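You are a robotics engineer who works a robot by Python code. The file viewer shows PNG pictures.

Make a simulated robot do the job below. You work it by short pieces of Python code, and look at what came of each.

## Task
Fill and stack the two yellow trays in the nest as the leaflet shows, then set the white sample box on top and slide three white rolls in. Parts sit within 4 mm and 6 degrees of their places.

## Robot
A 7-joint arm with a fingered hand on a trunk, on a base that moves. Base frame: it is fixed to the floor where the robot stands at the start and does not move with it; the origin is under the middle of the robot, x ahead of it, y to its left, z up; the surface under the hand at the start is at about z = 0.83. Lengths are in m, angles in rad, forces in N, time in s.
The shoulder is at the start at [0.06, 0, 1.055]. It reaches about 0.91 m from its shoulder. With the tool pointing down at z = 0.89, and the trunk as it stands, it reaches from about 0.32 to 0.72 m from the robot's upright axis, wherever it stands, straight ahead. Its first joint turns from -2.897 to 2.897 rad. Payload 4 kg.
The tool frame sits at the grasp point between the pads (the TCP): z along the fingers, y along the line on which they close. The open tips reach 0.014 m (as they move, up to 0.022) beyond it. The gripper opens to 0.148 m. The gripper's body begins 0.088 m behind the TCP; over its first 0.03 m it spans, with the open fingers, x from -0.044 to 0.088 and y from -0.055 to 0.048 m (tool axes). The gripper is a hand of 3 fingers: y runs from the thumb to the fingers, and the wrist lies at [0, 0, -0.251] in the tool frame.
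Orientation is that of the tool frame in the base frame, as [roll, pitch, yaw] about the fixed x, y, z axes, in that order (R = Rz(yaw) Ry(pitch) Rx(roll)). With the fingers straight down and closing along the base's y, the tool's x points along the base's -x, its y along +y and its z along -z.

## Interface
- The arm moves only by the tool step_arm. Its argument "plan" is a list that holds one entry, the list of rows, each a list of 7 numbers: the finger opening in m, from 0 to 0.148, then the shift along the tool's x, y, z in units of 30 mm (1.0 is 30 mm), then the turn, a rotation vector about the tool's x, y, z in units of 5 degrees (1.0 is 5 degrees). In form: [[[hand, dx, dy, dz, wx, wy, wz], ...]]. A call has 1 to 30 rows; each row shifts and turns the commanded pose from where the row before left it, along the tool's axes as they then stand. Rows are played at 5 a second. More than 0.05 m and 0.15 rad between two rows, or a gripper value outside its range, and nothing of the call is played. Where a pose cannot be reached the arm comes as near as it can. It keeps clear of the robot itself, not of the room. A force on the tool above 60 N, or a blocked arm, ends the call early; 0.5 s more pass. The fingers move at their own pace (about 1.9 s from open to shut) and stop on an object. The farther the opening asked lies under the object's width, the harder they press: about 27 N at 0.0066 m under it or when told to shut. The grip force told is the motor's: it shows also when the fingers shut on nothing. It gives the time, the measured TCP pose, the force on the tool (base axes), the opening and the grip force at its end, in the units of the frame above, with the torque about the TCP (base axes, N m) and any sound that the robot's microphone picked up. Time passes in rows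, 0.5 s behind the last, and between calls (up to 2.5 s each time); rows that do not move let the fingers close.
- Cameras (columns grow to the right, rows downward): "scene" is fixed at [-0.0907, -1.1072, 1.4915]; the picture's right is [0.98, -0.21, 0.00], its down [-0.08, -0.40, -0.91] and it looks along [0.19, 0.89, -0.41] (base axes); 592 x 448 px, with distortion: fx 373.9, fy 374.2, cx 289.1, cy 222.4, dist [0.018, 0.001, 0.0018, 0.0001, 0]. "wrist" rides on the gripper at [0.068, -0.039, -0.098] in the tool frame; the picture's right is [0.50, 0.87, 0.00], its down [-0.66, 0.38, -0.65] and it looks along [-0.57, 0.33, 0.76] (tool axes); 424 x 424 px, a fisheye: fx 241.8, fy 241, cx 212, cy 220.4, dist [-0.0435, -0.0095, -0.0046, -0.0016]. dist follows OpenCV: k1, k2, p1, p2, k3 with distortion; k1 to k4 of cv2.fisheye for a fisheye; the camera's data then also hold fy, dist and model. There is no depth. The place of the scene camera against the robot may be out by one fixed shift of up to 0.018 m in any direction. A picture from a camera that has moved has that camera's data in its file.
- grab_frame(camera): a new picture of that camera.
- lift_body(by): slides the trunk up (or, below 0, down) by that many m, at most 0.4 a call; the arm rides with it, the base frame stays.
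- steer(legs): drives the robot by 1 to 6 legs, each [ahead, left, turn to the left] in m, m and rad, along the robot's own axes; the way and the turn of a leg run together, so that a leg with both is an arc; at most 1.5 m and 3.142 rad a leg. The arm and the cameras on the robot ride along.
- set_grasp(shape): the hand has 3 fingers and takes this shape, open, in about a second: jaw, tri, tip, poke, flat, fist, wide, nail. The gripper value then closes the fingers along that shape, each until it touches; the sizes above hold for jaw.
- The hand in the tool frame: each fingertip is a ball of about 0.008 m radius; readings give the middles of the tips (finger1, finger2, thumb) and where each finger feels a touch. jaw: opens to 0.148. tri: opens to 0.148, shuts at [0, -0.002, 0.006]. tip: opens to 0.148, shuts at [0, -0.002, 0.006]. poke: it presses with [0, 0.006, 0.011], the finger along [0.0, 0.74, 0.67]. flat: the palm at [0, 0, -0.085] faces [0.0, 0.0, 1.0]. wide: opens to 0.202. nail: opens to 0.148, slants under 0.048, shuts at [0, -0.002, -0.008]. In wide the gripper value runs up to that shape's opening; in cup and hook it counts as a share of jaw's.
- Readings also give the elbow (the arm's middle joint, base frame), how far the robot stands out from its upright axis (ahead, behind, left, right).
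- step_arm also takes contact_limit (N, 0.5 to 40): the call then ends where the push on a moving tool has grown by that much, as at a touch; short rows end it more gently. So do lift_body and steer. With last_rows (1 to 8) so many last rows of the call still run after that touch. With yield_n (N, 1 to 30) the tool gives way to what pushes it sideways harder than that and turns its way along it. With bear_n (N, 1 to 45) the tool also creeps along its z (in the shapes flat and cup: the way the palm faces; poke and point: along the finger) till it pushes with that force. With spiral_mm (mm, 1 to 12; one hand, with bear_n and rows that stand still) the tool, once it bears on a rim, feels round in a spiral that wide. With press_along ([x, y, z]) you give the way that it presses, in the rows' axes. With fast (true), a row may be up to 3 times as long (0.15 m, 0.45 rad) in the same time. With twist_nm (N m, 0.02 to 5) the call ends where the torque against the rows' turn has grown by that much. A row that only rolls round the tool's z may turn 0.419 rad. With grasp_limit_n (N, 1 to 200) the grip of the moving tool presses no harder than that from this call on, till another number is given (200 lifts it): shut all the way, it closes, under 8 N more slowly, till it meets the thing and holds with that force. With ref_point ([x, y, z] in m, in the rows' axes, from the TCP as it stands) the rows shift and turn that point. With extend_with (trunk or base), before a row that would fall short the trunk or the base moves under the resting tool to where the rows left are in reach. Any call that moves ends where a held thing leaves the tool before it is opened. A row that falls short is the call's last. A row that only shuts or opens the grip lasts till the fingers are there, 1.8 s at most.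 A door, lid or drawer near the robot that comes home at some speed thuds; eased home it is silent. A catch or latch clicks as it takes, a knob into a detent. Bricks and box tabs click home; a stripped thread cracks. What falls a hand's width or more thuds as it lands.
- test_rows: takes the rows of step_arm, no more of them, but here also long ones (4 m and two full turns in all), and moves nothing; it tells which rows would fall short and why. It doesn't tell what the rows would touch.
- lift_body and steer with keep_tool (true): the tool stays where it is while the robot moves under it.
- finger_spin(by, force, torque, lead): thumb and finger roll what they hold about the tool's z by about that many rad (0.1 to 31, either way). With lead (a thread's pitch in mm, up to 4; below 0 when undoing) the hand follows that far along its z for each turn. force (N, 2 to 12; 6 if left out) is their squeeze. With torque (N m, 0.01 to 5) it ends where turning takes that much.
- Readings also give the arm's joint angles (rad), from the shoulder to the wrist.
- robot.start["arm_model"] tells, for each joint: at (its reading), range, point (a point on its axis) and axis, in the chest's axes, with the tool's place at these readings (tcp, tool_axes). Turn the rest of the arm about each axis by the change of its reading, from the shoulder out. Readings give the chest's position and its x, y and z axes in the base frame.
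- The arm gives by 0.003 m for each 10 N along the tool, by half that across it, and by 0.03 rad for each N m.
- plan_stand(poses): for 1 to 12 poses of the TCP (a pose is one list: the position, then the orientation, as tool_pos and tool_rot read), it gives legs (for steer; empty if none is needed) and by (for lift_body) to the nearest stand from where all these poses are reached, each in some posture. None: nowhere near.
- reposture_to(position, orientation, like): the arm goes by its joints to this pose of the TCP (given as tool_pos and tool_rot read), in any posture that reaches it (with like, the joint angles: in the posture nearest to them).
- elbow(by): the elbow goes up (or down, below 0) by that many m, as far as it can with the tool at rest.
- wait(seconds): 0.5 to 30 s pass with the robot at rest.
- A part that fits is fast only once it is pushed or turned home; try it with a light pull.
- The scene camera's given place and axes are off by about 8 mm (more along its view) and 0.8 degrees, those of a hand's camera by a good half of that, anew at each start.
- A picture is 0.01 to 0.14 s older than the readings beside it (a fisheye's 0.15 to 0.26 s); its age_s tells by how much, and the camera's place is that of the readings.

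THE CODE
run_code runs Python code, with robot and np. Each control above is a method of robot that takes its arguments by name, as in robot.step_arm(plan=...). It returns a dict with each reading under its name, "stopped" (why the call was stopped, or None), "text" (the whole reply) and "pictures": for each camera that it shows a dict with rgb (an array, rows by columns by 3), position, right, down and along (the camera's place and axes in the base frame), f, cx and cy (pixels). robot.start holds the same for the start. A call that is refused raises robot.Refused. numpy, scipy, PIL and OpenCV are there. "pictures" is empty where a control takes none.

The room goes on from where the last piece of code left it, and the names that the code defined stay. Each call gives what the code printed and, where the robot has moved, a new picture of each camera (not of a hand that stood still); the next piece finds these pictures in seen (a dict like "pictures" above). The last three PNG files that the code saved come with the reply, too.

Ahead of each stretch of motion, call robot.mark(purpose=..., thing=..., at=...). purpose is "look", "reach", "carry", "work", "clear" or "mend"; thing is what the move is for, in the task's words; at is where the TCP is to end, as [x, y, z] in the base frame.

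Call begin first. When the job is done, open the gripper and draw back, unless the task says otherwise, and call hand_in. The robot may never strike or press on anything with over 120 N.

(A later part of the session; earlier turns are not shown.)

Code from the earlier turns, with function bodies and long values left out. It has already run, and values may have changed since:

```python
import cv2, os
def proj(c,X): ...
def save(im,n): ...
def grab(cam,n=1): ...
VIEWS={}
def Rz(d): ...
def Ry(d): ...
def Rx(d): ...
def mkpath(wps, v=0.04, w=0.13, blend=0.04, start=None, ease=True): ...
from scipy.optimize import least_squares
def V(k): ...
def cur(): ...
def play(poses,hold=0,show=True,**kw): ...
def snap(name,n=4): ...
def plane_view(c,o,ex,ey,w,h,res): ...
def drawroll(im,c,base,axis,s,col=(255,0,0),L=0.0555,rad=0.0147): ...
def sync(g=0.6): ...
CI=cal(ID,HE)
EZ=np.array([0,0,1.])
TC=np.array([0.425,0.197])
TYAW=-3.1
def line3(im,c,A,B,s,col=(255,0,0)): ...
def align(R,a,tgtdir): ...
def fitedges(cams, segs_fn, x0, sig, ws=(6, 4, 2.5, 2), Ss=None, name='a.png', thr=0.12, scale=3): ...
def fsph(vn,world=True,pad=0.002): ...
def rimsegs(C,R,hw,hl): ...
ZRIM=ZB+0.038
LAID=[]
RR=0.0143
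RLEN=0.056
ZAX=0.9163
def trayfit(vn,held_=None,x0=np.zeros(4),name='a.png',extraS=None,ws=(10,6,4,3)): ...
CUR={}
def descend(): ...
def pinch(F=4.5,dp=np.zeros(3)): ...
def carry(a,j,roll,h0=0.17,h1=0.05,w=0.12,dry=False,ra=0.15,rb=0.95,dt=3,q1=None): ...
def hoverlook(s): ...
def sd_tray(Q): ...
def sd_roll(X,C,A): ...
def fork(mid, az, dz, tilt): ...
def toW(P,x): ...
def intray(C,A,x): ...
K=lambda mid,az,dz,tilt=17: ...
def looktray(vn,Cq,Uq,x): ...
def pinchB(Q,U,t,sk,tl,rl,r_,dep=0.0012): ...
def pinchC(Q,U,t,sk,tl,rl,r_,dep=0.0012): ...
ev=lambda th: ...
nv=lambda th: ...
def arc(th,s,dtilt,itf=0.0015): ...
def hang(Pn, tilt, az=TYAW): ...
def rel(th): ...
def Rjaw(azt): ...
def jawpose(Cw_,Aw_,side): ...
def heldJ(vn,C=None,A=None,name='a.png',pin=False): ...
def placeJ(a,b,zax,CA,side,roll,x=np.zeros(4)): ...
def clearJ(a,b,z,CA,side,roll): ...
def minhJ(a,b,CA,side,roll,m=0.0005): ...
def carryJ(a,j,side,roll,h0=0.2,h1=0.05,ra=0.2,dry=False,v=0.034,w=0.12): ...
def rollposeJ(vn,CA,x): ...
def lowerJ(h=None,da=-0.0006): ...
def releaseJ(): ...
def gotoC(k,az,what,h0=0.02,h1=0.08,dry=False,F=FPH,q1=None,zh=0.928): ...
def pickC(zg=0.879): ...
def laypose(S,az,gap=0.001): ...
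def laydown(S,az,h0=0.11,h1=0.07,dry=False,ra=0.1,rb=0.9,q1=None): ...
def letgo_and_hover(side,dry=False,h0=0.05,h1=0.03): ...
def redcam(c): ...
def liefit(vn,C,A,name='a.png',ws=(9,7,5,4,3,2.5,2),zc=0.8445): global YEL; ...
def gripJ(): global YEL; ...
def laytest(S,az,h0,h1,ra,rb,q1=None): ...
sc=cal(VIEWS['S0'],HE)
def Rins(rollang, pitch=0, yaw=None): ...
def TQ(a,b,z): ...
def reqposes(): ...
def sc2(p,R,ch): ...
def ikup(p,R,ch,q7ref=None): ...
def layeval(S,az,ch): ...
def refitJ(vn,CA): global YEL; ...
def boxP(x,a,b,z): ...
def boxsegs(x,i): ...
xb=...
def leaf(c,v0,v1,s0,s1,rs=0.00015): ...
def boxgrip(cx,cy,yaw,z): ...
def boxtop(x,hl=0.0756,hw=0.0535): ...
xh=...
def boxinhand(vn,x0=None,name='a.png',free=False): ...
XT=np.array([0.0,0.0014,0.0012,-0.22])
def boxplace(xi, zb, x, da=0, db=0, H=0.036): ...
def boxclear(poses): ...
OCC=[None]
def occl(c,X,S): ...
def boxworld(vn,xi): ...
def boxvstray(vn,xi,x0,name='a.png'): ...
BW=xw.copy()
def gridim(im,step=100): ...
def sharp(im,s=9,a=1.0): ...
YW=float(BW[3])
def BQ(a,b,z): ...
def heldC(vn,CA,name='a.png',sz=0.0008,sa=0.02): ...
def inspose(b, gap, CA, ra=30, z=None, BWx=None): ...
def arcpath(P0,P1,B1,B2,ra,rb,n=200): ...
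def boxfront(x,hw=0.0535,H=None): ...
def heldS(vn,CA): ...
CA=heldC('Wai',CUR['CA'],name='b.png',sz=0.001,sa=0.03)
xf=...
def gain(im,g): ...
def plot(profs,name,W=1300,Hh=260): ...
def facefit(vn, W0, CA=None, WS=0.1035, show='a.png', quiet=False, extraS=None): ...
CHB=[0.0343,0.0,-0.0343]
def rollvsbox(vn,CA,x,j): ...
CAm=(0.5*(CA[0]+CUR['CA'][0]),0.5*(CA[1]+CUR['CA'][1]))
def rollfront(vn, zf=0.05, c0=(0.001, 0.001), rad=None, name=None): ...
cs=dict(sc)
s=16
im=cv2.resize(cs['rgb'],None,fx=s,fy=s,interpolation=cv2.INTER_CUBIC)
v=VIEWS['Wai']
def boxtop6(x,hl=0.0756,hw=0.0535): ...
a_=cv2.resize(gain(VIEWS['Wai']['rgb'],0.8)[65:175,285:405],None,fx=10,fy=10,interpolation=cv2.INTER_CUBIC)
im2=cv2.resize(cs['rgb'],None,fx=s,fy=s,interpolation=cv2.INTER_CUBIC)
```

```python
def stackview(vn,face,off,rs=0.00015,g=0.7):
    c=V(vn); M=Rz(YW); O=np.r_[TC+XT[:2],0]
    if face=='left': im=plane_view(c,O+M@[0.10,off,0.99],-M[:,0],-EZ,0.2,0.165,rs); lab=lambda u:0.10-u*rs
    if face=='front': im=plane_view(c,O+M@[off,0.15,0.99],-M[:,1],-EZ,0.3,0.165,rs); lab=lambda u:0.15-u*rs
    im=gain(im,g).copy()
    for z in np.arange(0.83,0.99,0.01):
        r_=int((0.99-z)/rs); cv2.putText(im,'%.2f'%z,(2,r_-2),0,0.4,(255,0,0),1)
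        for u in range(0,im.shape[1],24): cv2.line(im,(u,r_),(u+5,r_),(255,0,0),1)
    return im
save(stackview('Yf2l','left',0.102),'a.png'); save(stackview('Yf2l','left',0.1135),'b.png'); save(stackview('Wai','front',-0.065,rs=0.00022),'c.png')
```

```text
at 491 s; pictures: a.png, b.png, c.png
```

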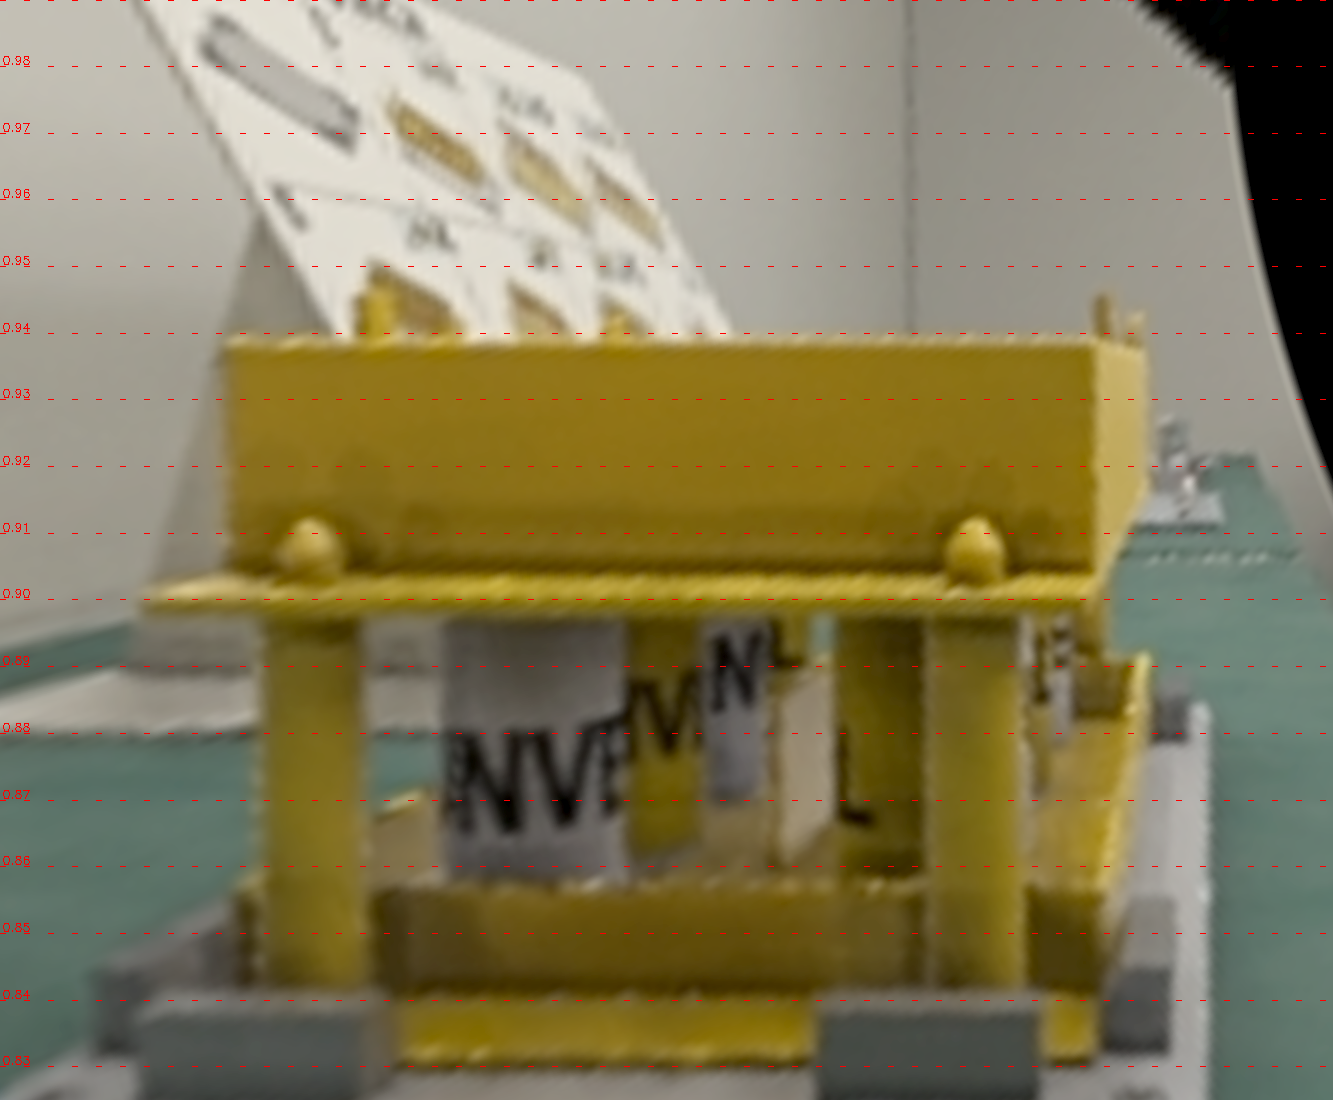

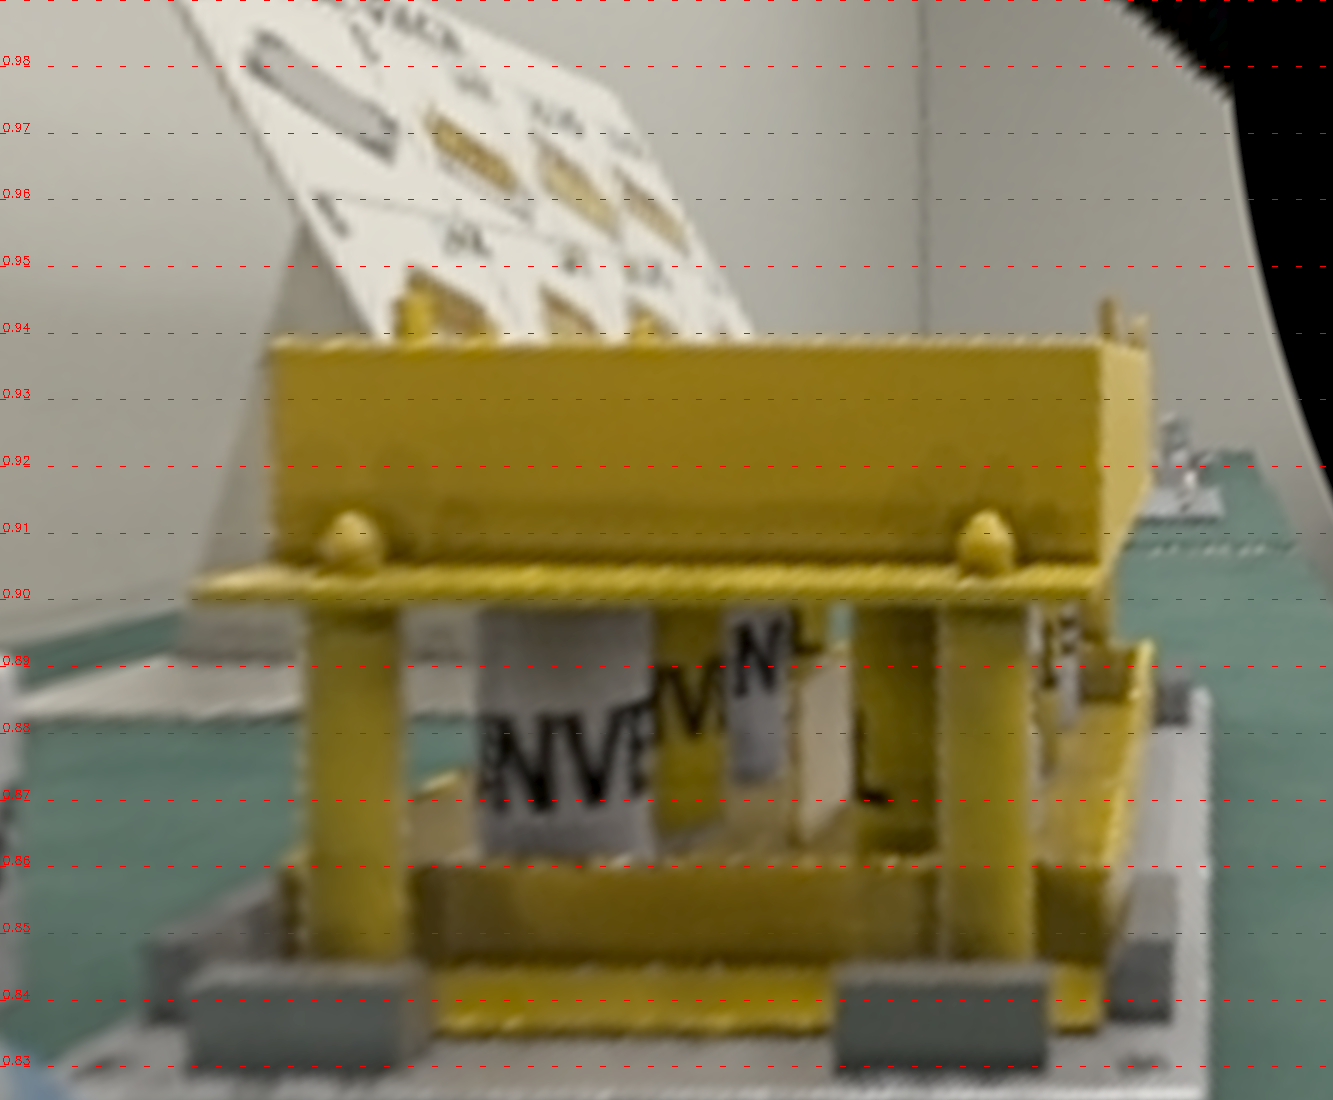

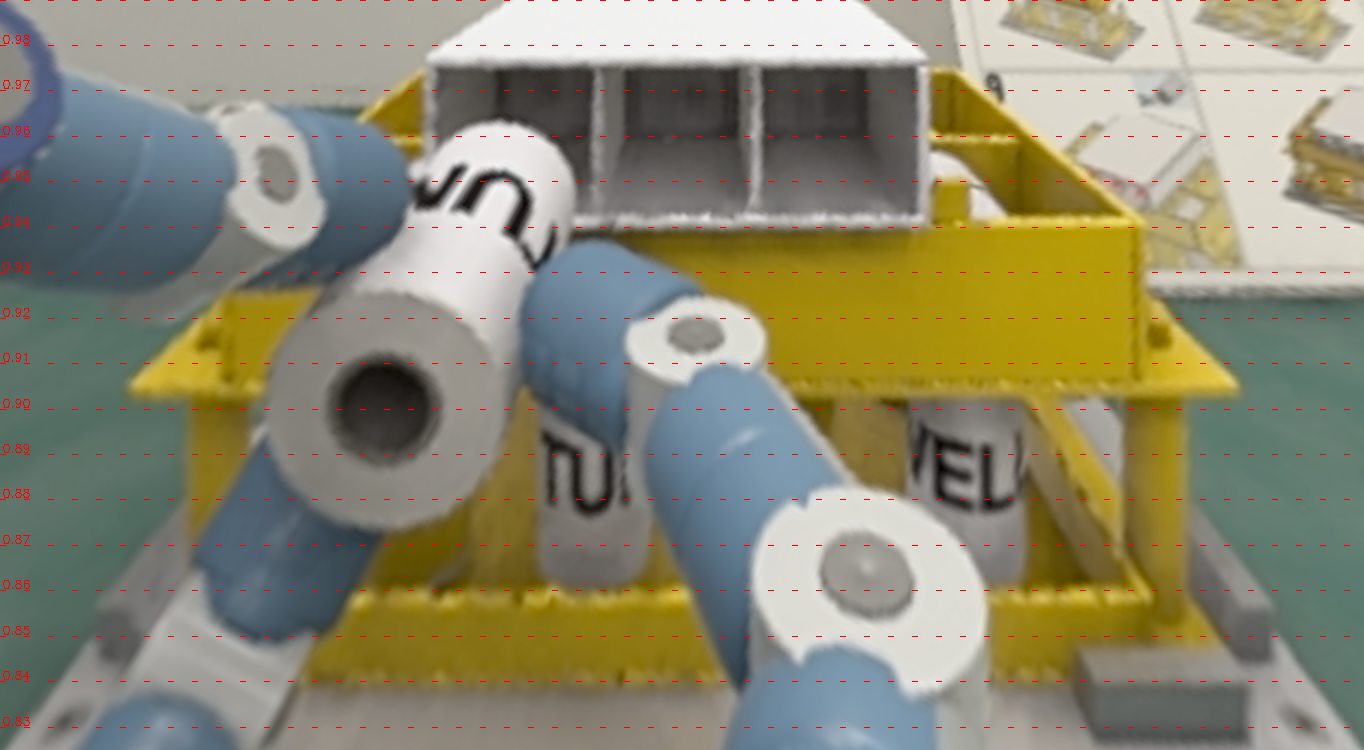

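```python
c=V('Yf2v'); x=trayfit('Yf2v',None,XT,name=None); M=Rz(TYAW+x[3]); O=np.r_[TC,0]+x[:3]
s=8; im=cv2.resize(gain(c['rgb'],0.75),None,fx=s,fy=s,interpolation=cv2.INTER_CUBIC); im0=im.copy()
for a,b in LAID: drawroll(im,c,O+M@[a-RLEN/2,b,ZAX],M[:,0],s,(255,0,0),RLEN,RR)
save(im0[70*s:215*s,120*s:290*s],'a.png'); save(im[70*s:215*s,120*s:290*s],'b.png')
save(gain(plane_view(c,O+M@[0.01,0.105,ZAX+0.006],-M[:,1],-M[:,0],0.21,0.09,0.00016),0.75),'c.png')
```

```text
tray [0.1 0.6 3.2] -0.24 sd [0.1 0.1 0.1] n 141 inl 136 med 0.24
at 491 s; pictures: a.png, b.png, c.png
```

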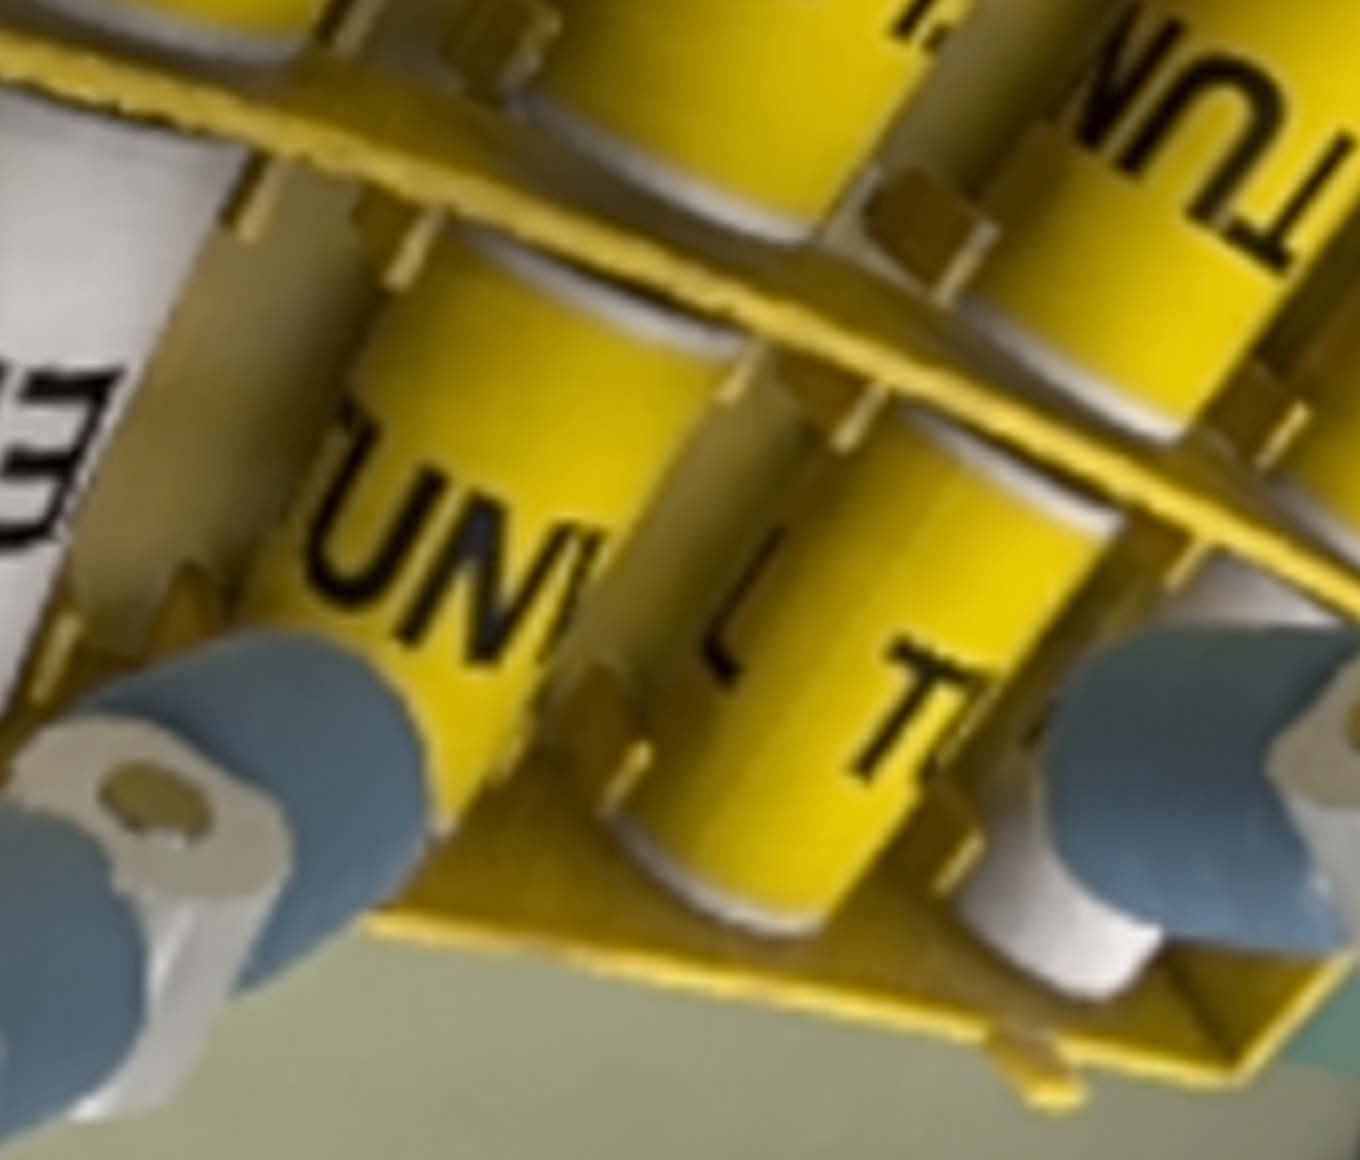

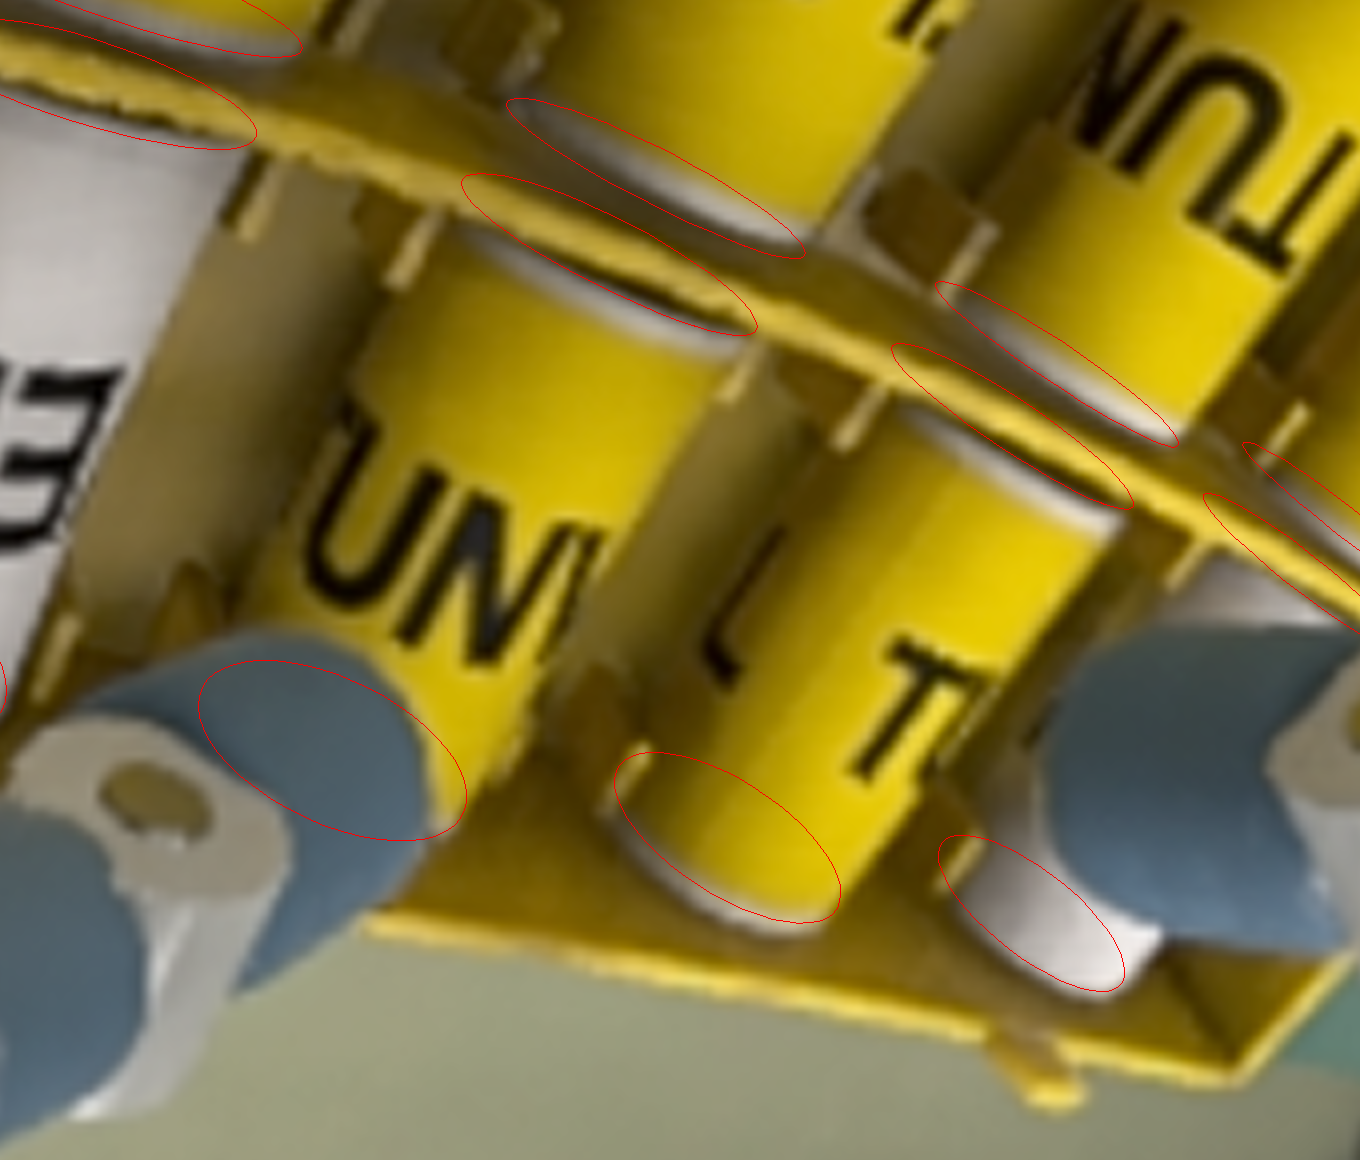

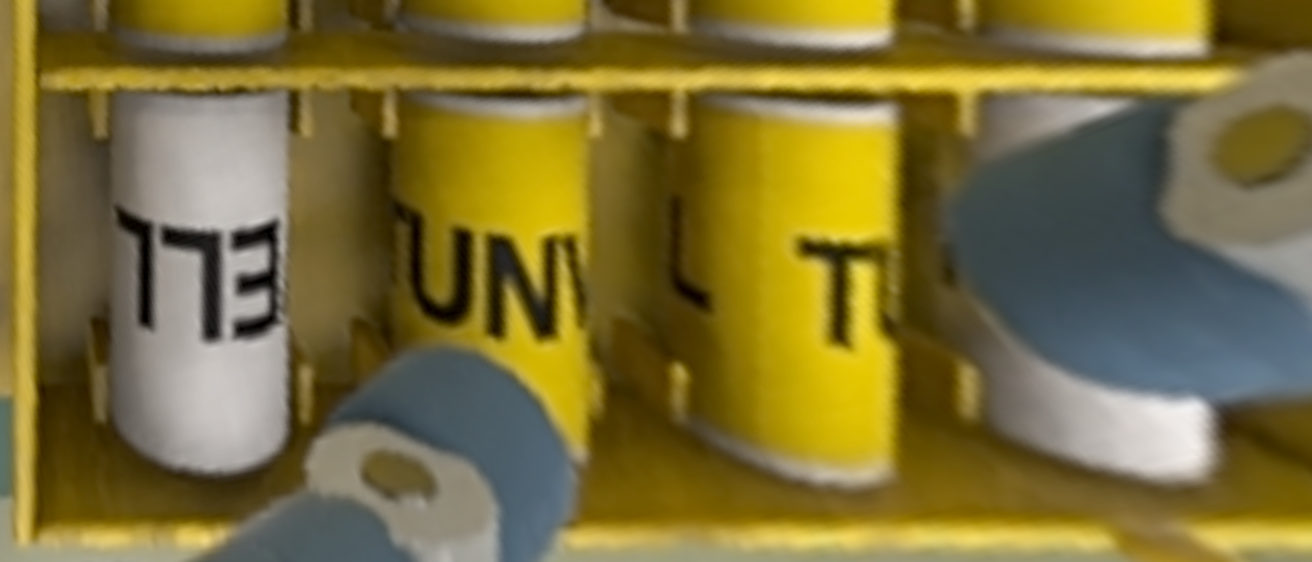

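```python
Rt=Rz(xb[2]); Ot=np.r_[xh[:2],0]
def lab(im,t,z1,rs):
    im=im.copy(); cv2.putText(im,t,(60,20),0,0.6,(0,255,255),2)
    for z in np.arange(np.floor(z1*100)/100,z1-im.shape[0]*rs,-0.01):
        r_=int((z1-z)/rs); cv2.putText(im,'%.2f'%z,(2,r_-2),0,0.4,(255,0,0),1)
        for u in range(0,im.shape[1],40): cv2.line(im,(u,r_),(u+4,r_),(255,0,0),1)
    return im
rs=0.00016; ims=[]
for k in('B0','Yf1a'): ims.append(lab(gain(plane_view(V(k),Ot+Rt@[-0.1,-0.053,0.872],Rt[:,0],-EZ,0.2,0.052,rs),0.6),k,0.872,rs))
ims.append(lab(gain(plane_view(V('Waa'),BQ(0.1,0.053,0.982),-Rz(YW)[:,0],-EZ,0.2,0.056,rs),0.6),'Waa left side',0.982,rs))
save(np.vstack(ims),'a.png'); ims=[]
for k in('Yf2l','Yf2q','W5a','W8q'): ims.append(lab(gain(plane_view(V(k),Ot+Rt@[-0.075,0.08,0.872],-Rt[:,1],-EZ,0.16,0.052,rs),0.7),k,0.872,rs))
save(np.vstack(ims),'b.png')
save(lab(gain(plane_view(cs,BQ(-0.1,-0.053,0.99),Rz(YW)[:,0],-EZ,0.2,0.1,rs),0.7),'scene',0.99,rs),'c.png')
```

```text
at 491 s; pictures: a.png, b.png, c.png
```

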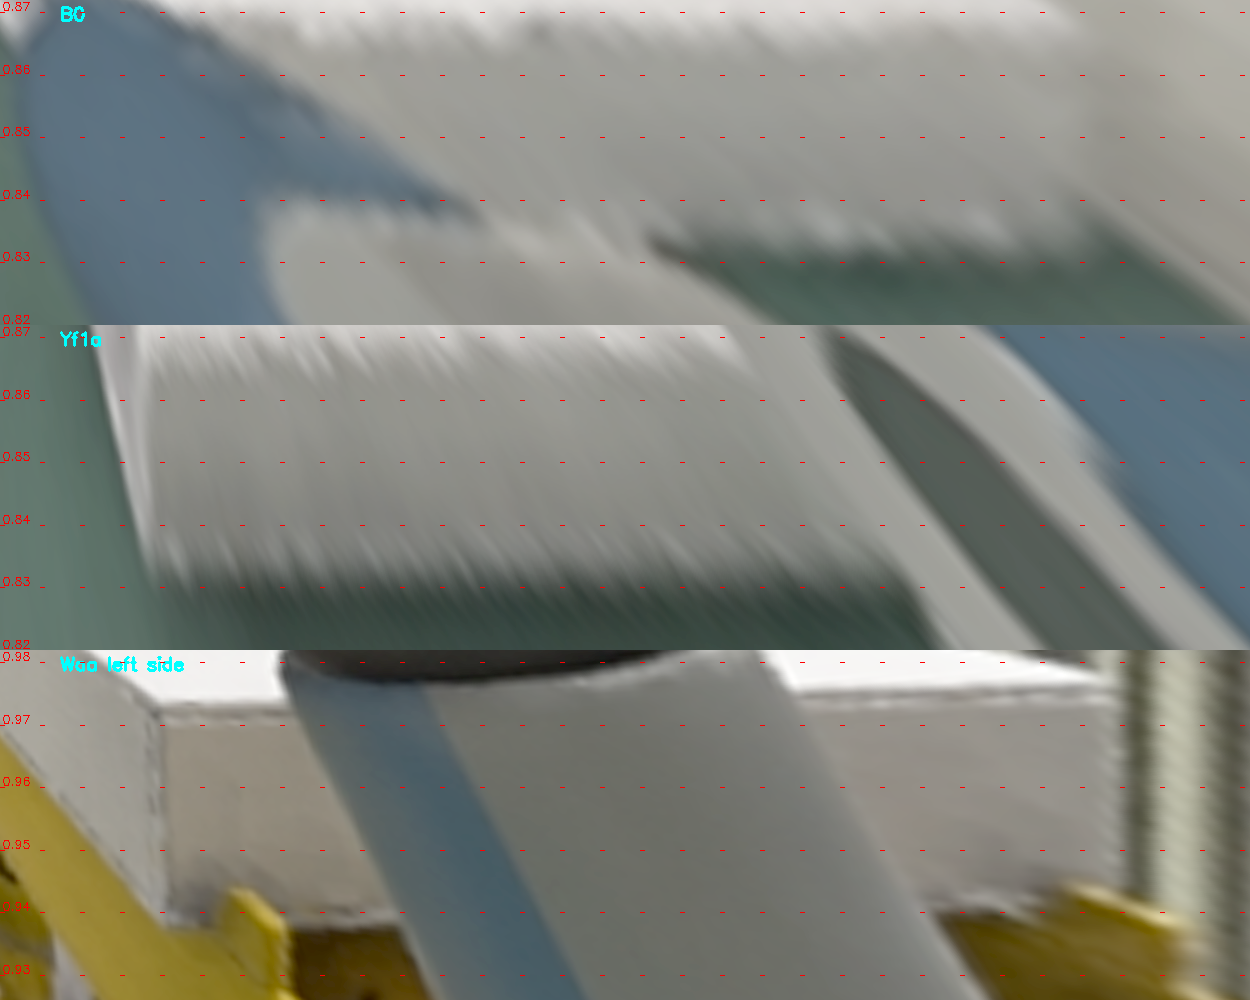

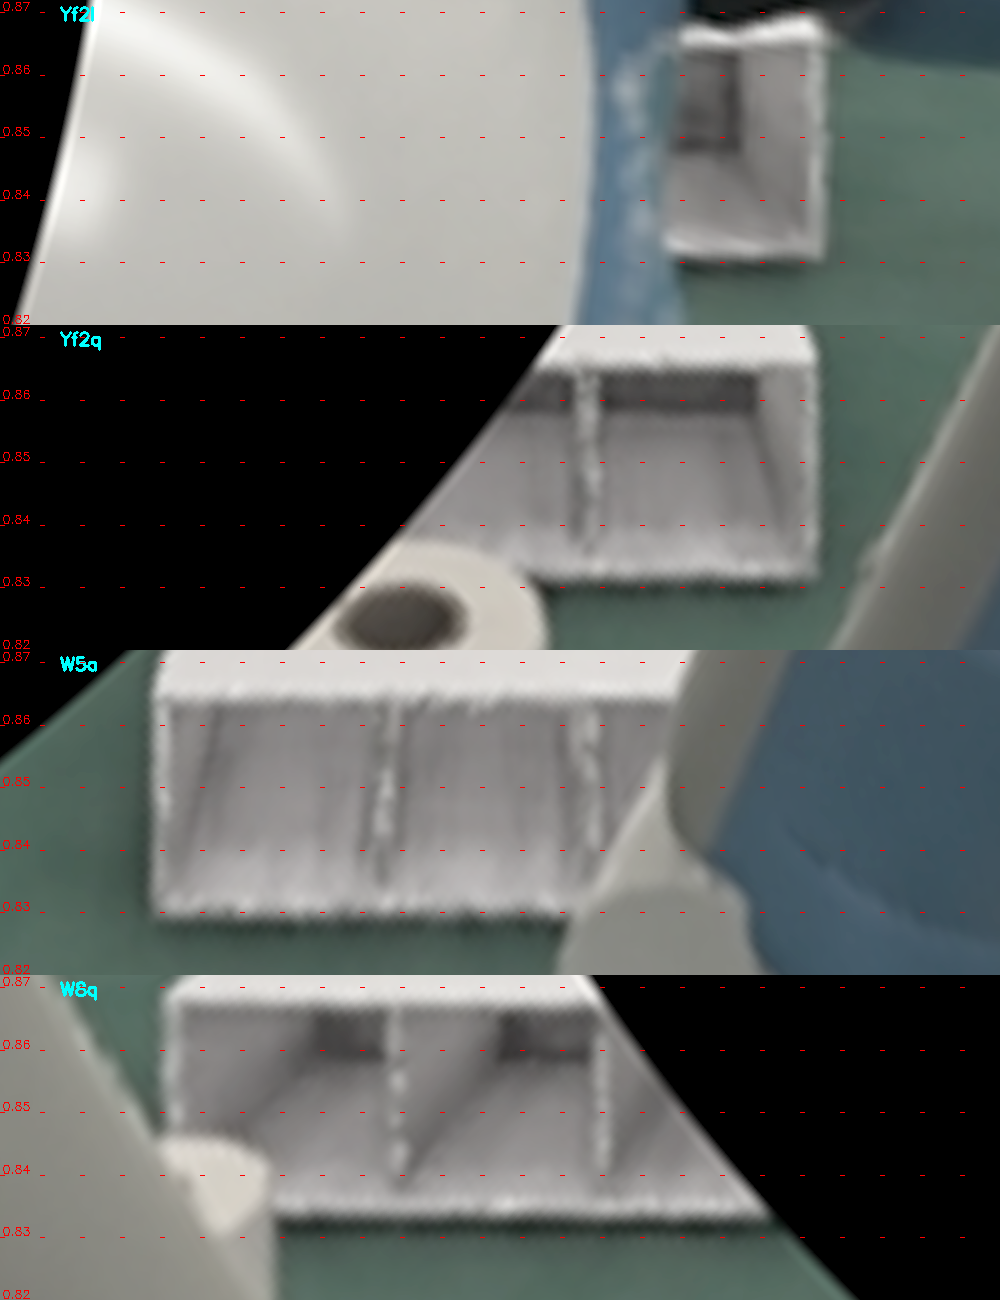

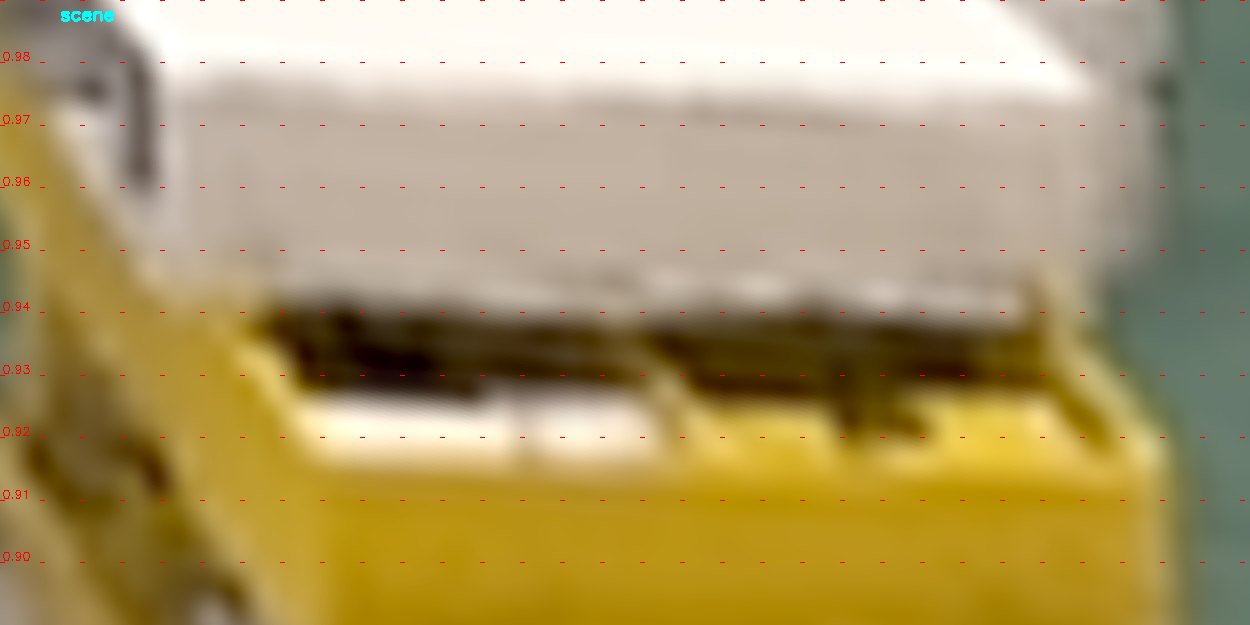

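```python
PIT=0.9
def chpose(x,j,gap,CA,ra=30,dz=0,db=0):
    C,A=CA; Rf=Rz(x[3])@Rx(x[4]); E=x[:3]+Rf@[-0.075,CHB[j]+db,-0.0179+dz]; d=(Rz(x[3])@Ry(PIT))[:,0]
    R=align(Rins(ra,yaw=x[3]),-A,d); return E-d*(gap+0.028)-R@C,R
print(np.round((Ry(PIT))[:,0],4))
e=rollfront('Wai',rad=0.0143); A=np.array([0.004,-0.003,-1.0]); A/=np.linalg.norm(A); CUR['CA']=(np.r_[e[:2],0.050]+A*0.028,A)
XF=facefit('Wai',np.r_[0.4267,0.1992,0.9802,BW[3]],CUR['CA'],show=None); rollvsbox('Wai',CUR['CA'],XF,0)
sync(1.0); Pa=chpose(XF,0,0.011,CUR['CA']); Pb=chpose(XF,0,0.0045,CUR['CA']); print(np.round((Pb[0]-cur()[0])*1000,1))
r=play(mkpath([(Pa[0],Pa[1],None),(Pb[0],Pb[1],None)],v=0.005,w=0.02,blend=0.003),hold=2)
c=snap('Waj',8); e=rollfront('Waj',rad=0.0143)
XF2=facefit('Waj',XF,CUR['CA']); o,d=rollvsbox('Waj',CUR['CA'],XF2,0)
save(cv2.resize(gain(c['rgb'],0.75)[85:200,165:300],None,fx=9,fy=9,interpolation=cv2.INTER_CUBIC),'b.png')
```

```text
[ 0.9999  0.     -0.0157]
 front end in hand [ 0.84  1.1  14.2 ] n 34 rms mm 0.08
 face [ 0.4268  0.1992  0.9802 -3.4443 -0.169 ] d [ 0.1 -0.   0. ] n 18 res [ 0.   0.1 -0.1 -0.1 -0.1 -0.1 -0.  -0.1  0.1  0.2  0.   0.   0.   0.   0.1  0.2  0.   0.1]
 roll end: gap 20.2 left -1.65 up -3.97 | yaw 0.5 pitch(up) 0.8
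[15.9  1.1  5.5]
t 492.8 pos [0.2983, 0.2427, 0.9637] rot [-1.579, -0.524, -1.627] F [-0.1, 0.4, -0.4] w 0.0238 gf 10.1 stop None
   | mean force: [-0.25, 0.02, -0.56]
   | touch: [[0.0131, 0.0092, 0.0047], [-0.0117, 0.0081, 0.0054], [0.0008, -0.0136, 0.0049]]
   | joints allow a turn about the tool's z of: [3.491, -2.443]
   err mm [-1.4  0.2  0.3] deg [-0.04 -0.23  0.1 ]
 front end in hand [ 0.92  1.64 14.2 ] n 34 rms mm 0.07
 face [ 0.4264  0.1992  0.9814 -3.3809 -0.2829] d [-0.4 -0.   1.1] n 16 res [-0.   0.  -0.1 -0.1 -0.   0.1  0.  -0.   0.1  0.   0.  -0.1  0.1  0.1  0.  -0. ]
 roll end: gap 5.5 left 0.36 up -0.48 | yaw 0.0 pitch(up) -0.7
at 493 s; pictures: scene, wrist, a.png, b.png
```

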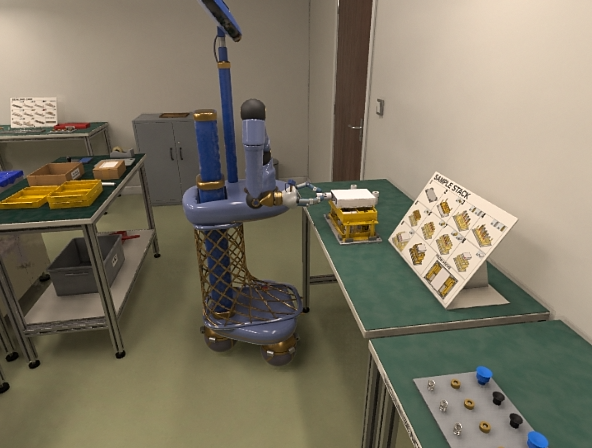

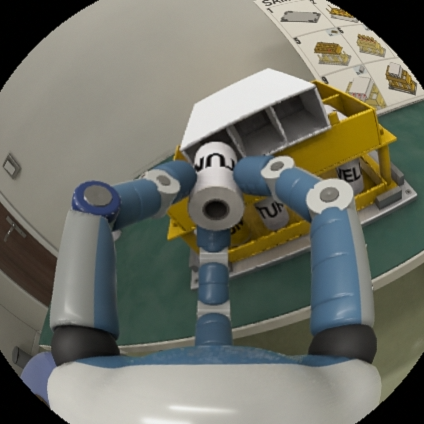

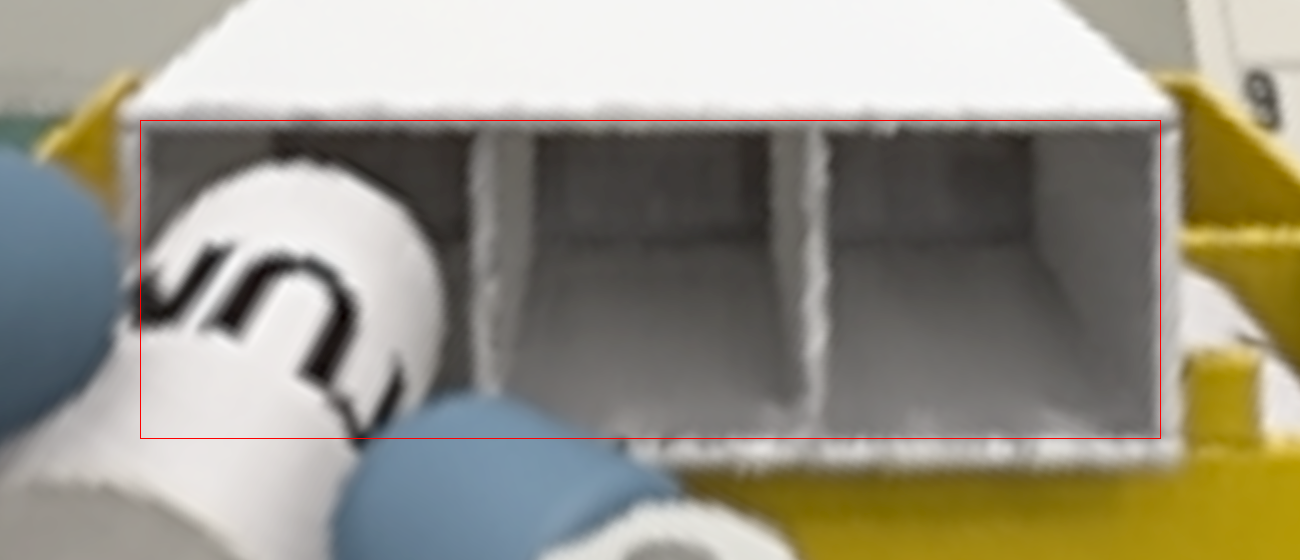

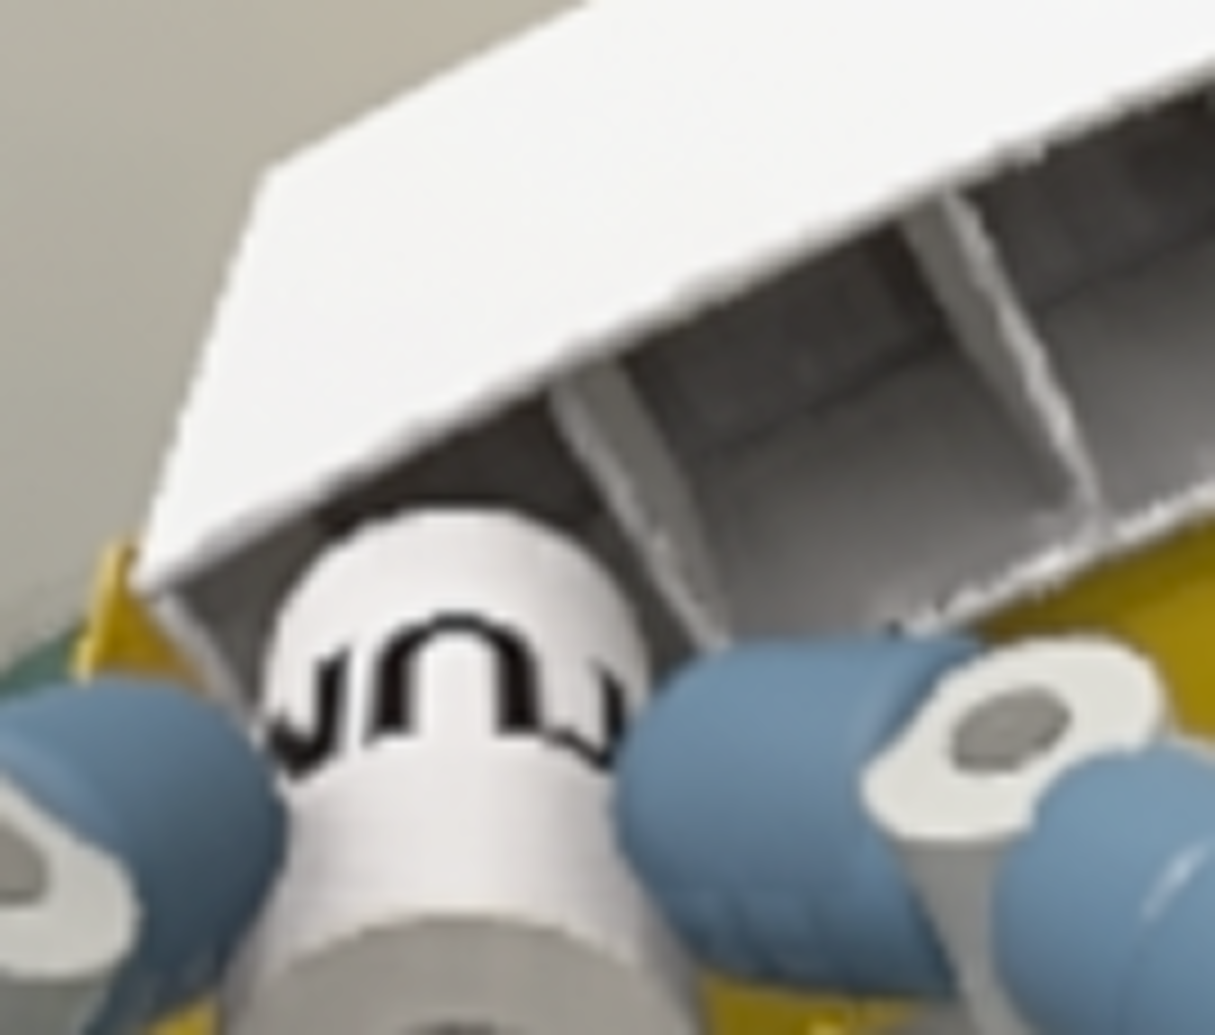

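```python
def updCA(vn):
    e=rollfront(vn,rad=0.0143); C,A=CUR['CA']; g=C+A*(C[2]-0.0055)/(-A[2]); fr_=np.r_[e[:2],C[2]-A[2]*0.028]
    A=(g-fr_)/np.linalg.norm(g-fr_); CUR['CA']=(fr_+A*0.028,A)
updCA('Waj'); o,d=rollvsbox('Waj',CUR['CA'],XF2,0)
def boxfull(vn,x0,CA=None,name=None):
    # box top outline and the tray's front wall in one picture: box place on the tray
    c=V(vn); S=heldS(vn,CA) if CA is not None else fsph(vn)
    def segs(x,i):
        M=Rz(x[3]); P=lambda a,b,z:np.array(x[:3])+M@[a,b,z]
        return [(P(-0.065,-0.067,0),P(-0.065,-0.102,0)),(P(-0.065,-0.102,-0.003),P(-0.065,-0.102,-0.035)),(P(-0.065,-0.102,0),P(0.065,-0.102,0)),(P(0.065,-0.102,0),P(0.065,-0.09,0))]
    x,sd=fitedges([c],segs,x0,[0.002,0.002,0.002,0.4],ws=(4,3,2),Ss=[S],name=name); return x
def advance(dist,dy=0,dz=0,v=0.006,first=0.003,x=None,**kw):
    p,R=cur(); M=Rz(YW)@Ry(PIT)
    ps=mkpath([(p+M@[min(first,dist/2),dy,dz],R,None),(p+M@[dist,dy,dz],R,None)],v=v,blend=0.001)
    return play(ps,**kw)
r=advance(o[0]+0.007,dy=-o[1],dz=-o[2]+0.0002,v=0.004,hold=2)
c=snap('Wak',8); XF3=facefit('Wak',XF2,CUR['CA']); 
e=rollfront('Wak',rad=0.0143,zf=0.050) if False else None
rollvsbox('Wak',CUR['CA'],XF3,0)
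save(cv2.resize(gain(c['rgb'],0.75)[75:200,160:350],None,fx=7,fy=7,interpolation=cv2.INTER_CUBIC),'b.png')
```

```text
front end in hand [ 0.92  1.64 14.2 ] n 34 rms mm 0.07
 roll end: gap 5.5 left 0.02 up -0.91 | yaw -0.4 pitch(up) -1.2
t 494.3 pos [0.3128, 0.2428, 0.9642] rot [-1.579, -0.524, -1.627] F [-0.2, -0.6, 0.4] w 0.0239 gf 9.9 stop None
   | mean force: [0.14, -0.11, -0.46]
   | touch: [[0.0128, 0.0087, 0.0044], [-0.0117, 0.0077, 0.0064], [-0.0001, -0.0122, 0.0049]]
   | joints allow a turn about the tool's z of: [3.491, -2.443]
   err mm [ 0.7  1.  -0.1] deg [-0.04 -0.23  0.1 ]
 face [ 0.428   0.1998  0.9813 -3.3711 -0.1182] d [ 1.6  0.7 -0.1] n 15 res [ 0.  -0.1 -0.1  0.  -0.1 -0.   0.1  0.2 -0.   0.1 -0.   0.   0.1 -0.  -0. ]
 roll end: gap -7.5 left 0.15 up -0.43 | yaw -0.4 pitch(up) -1.2
at 494 s; pictures: scene, wrist, a.png, b.png
```

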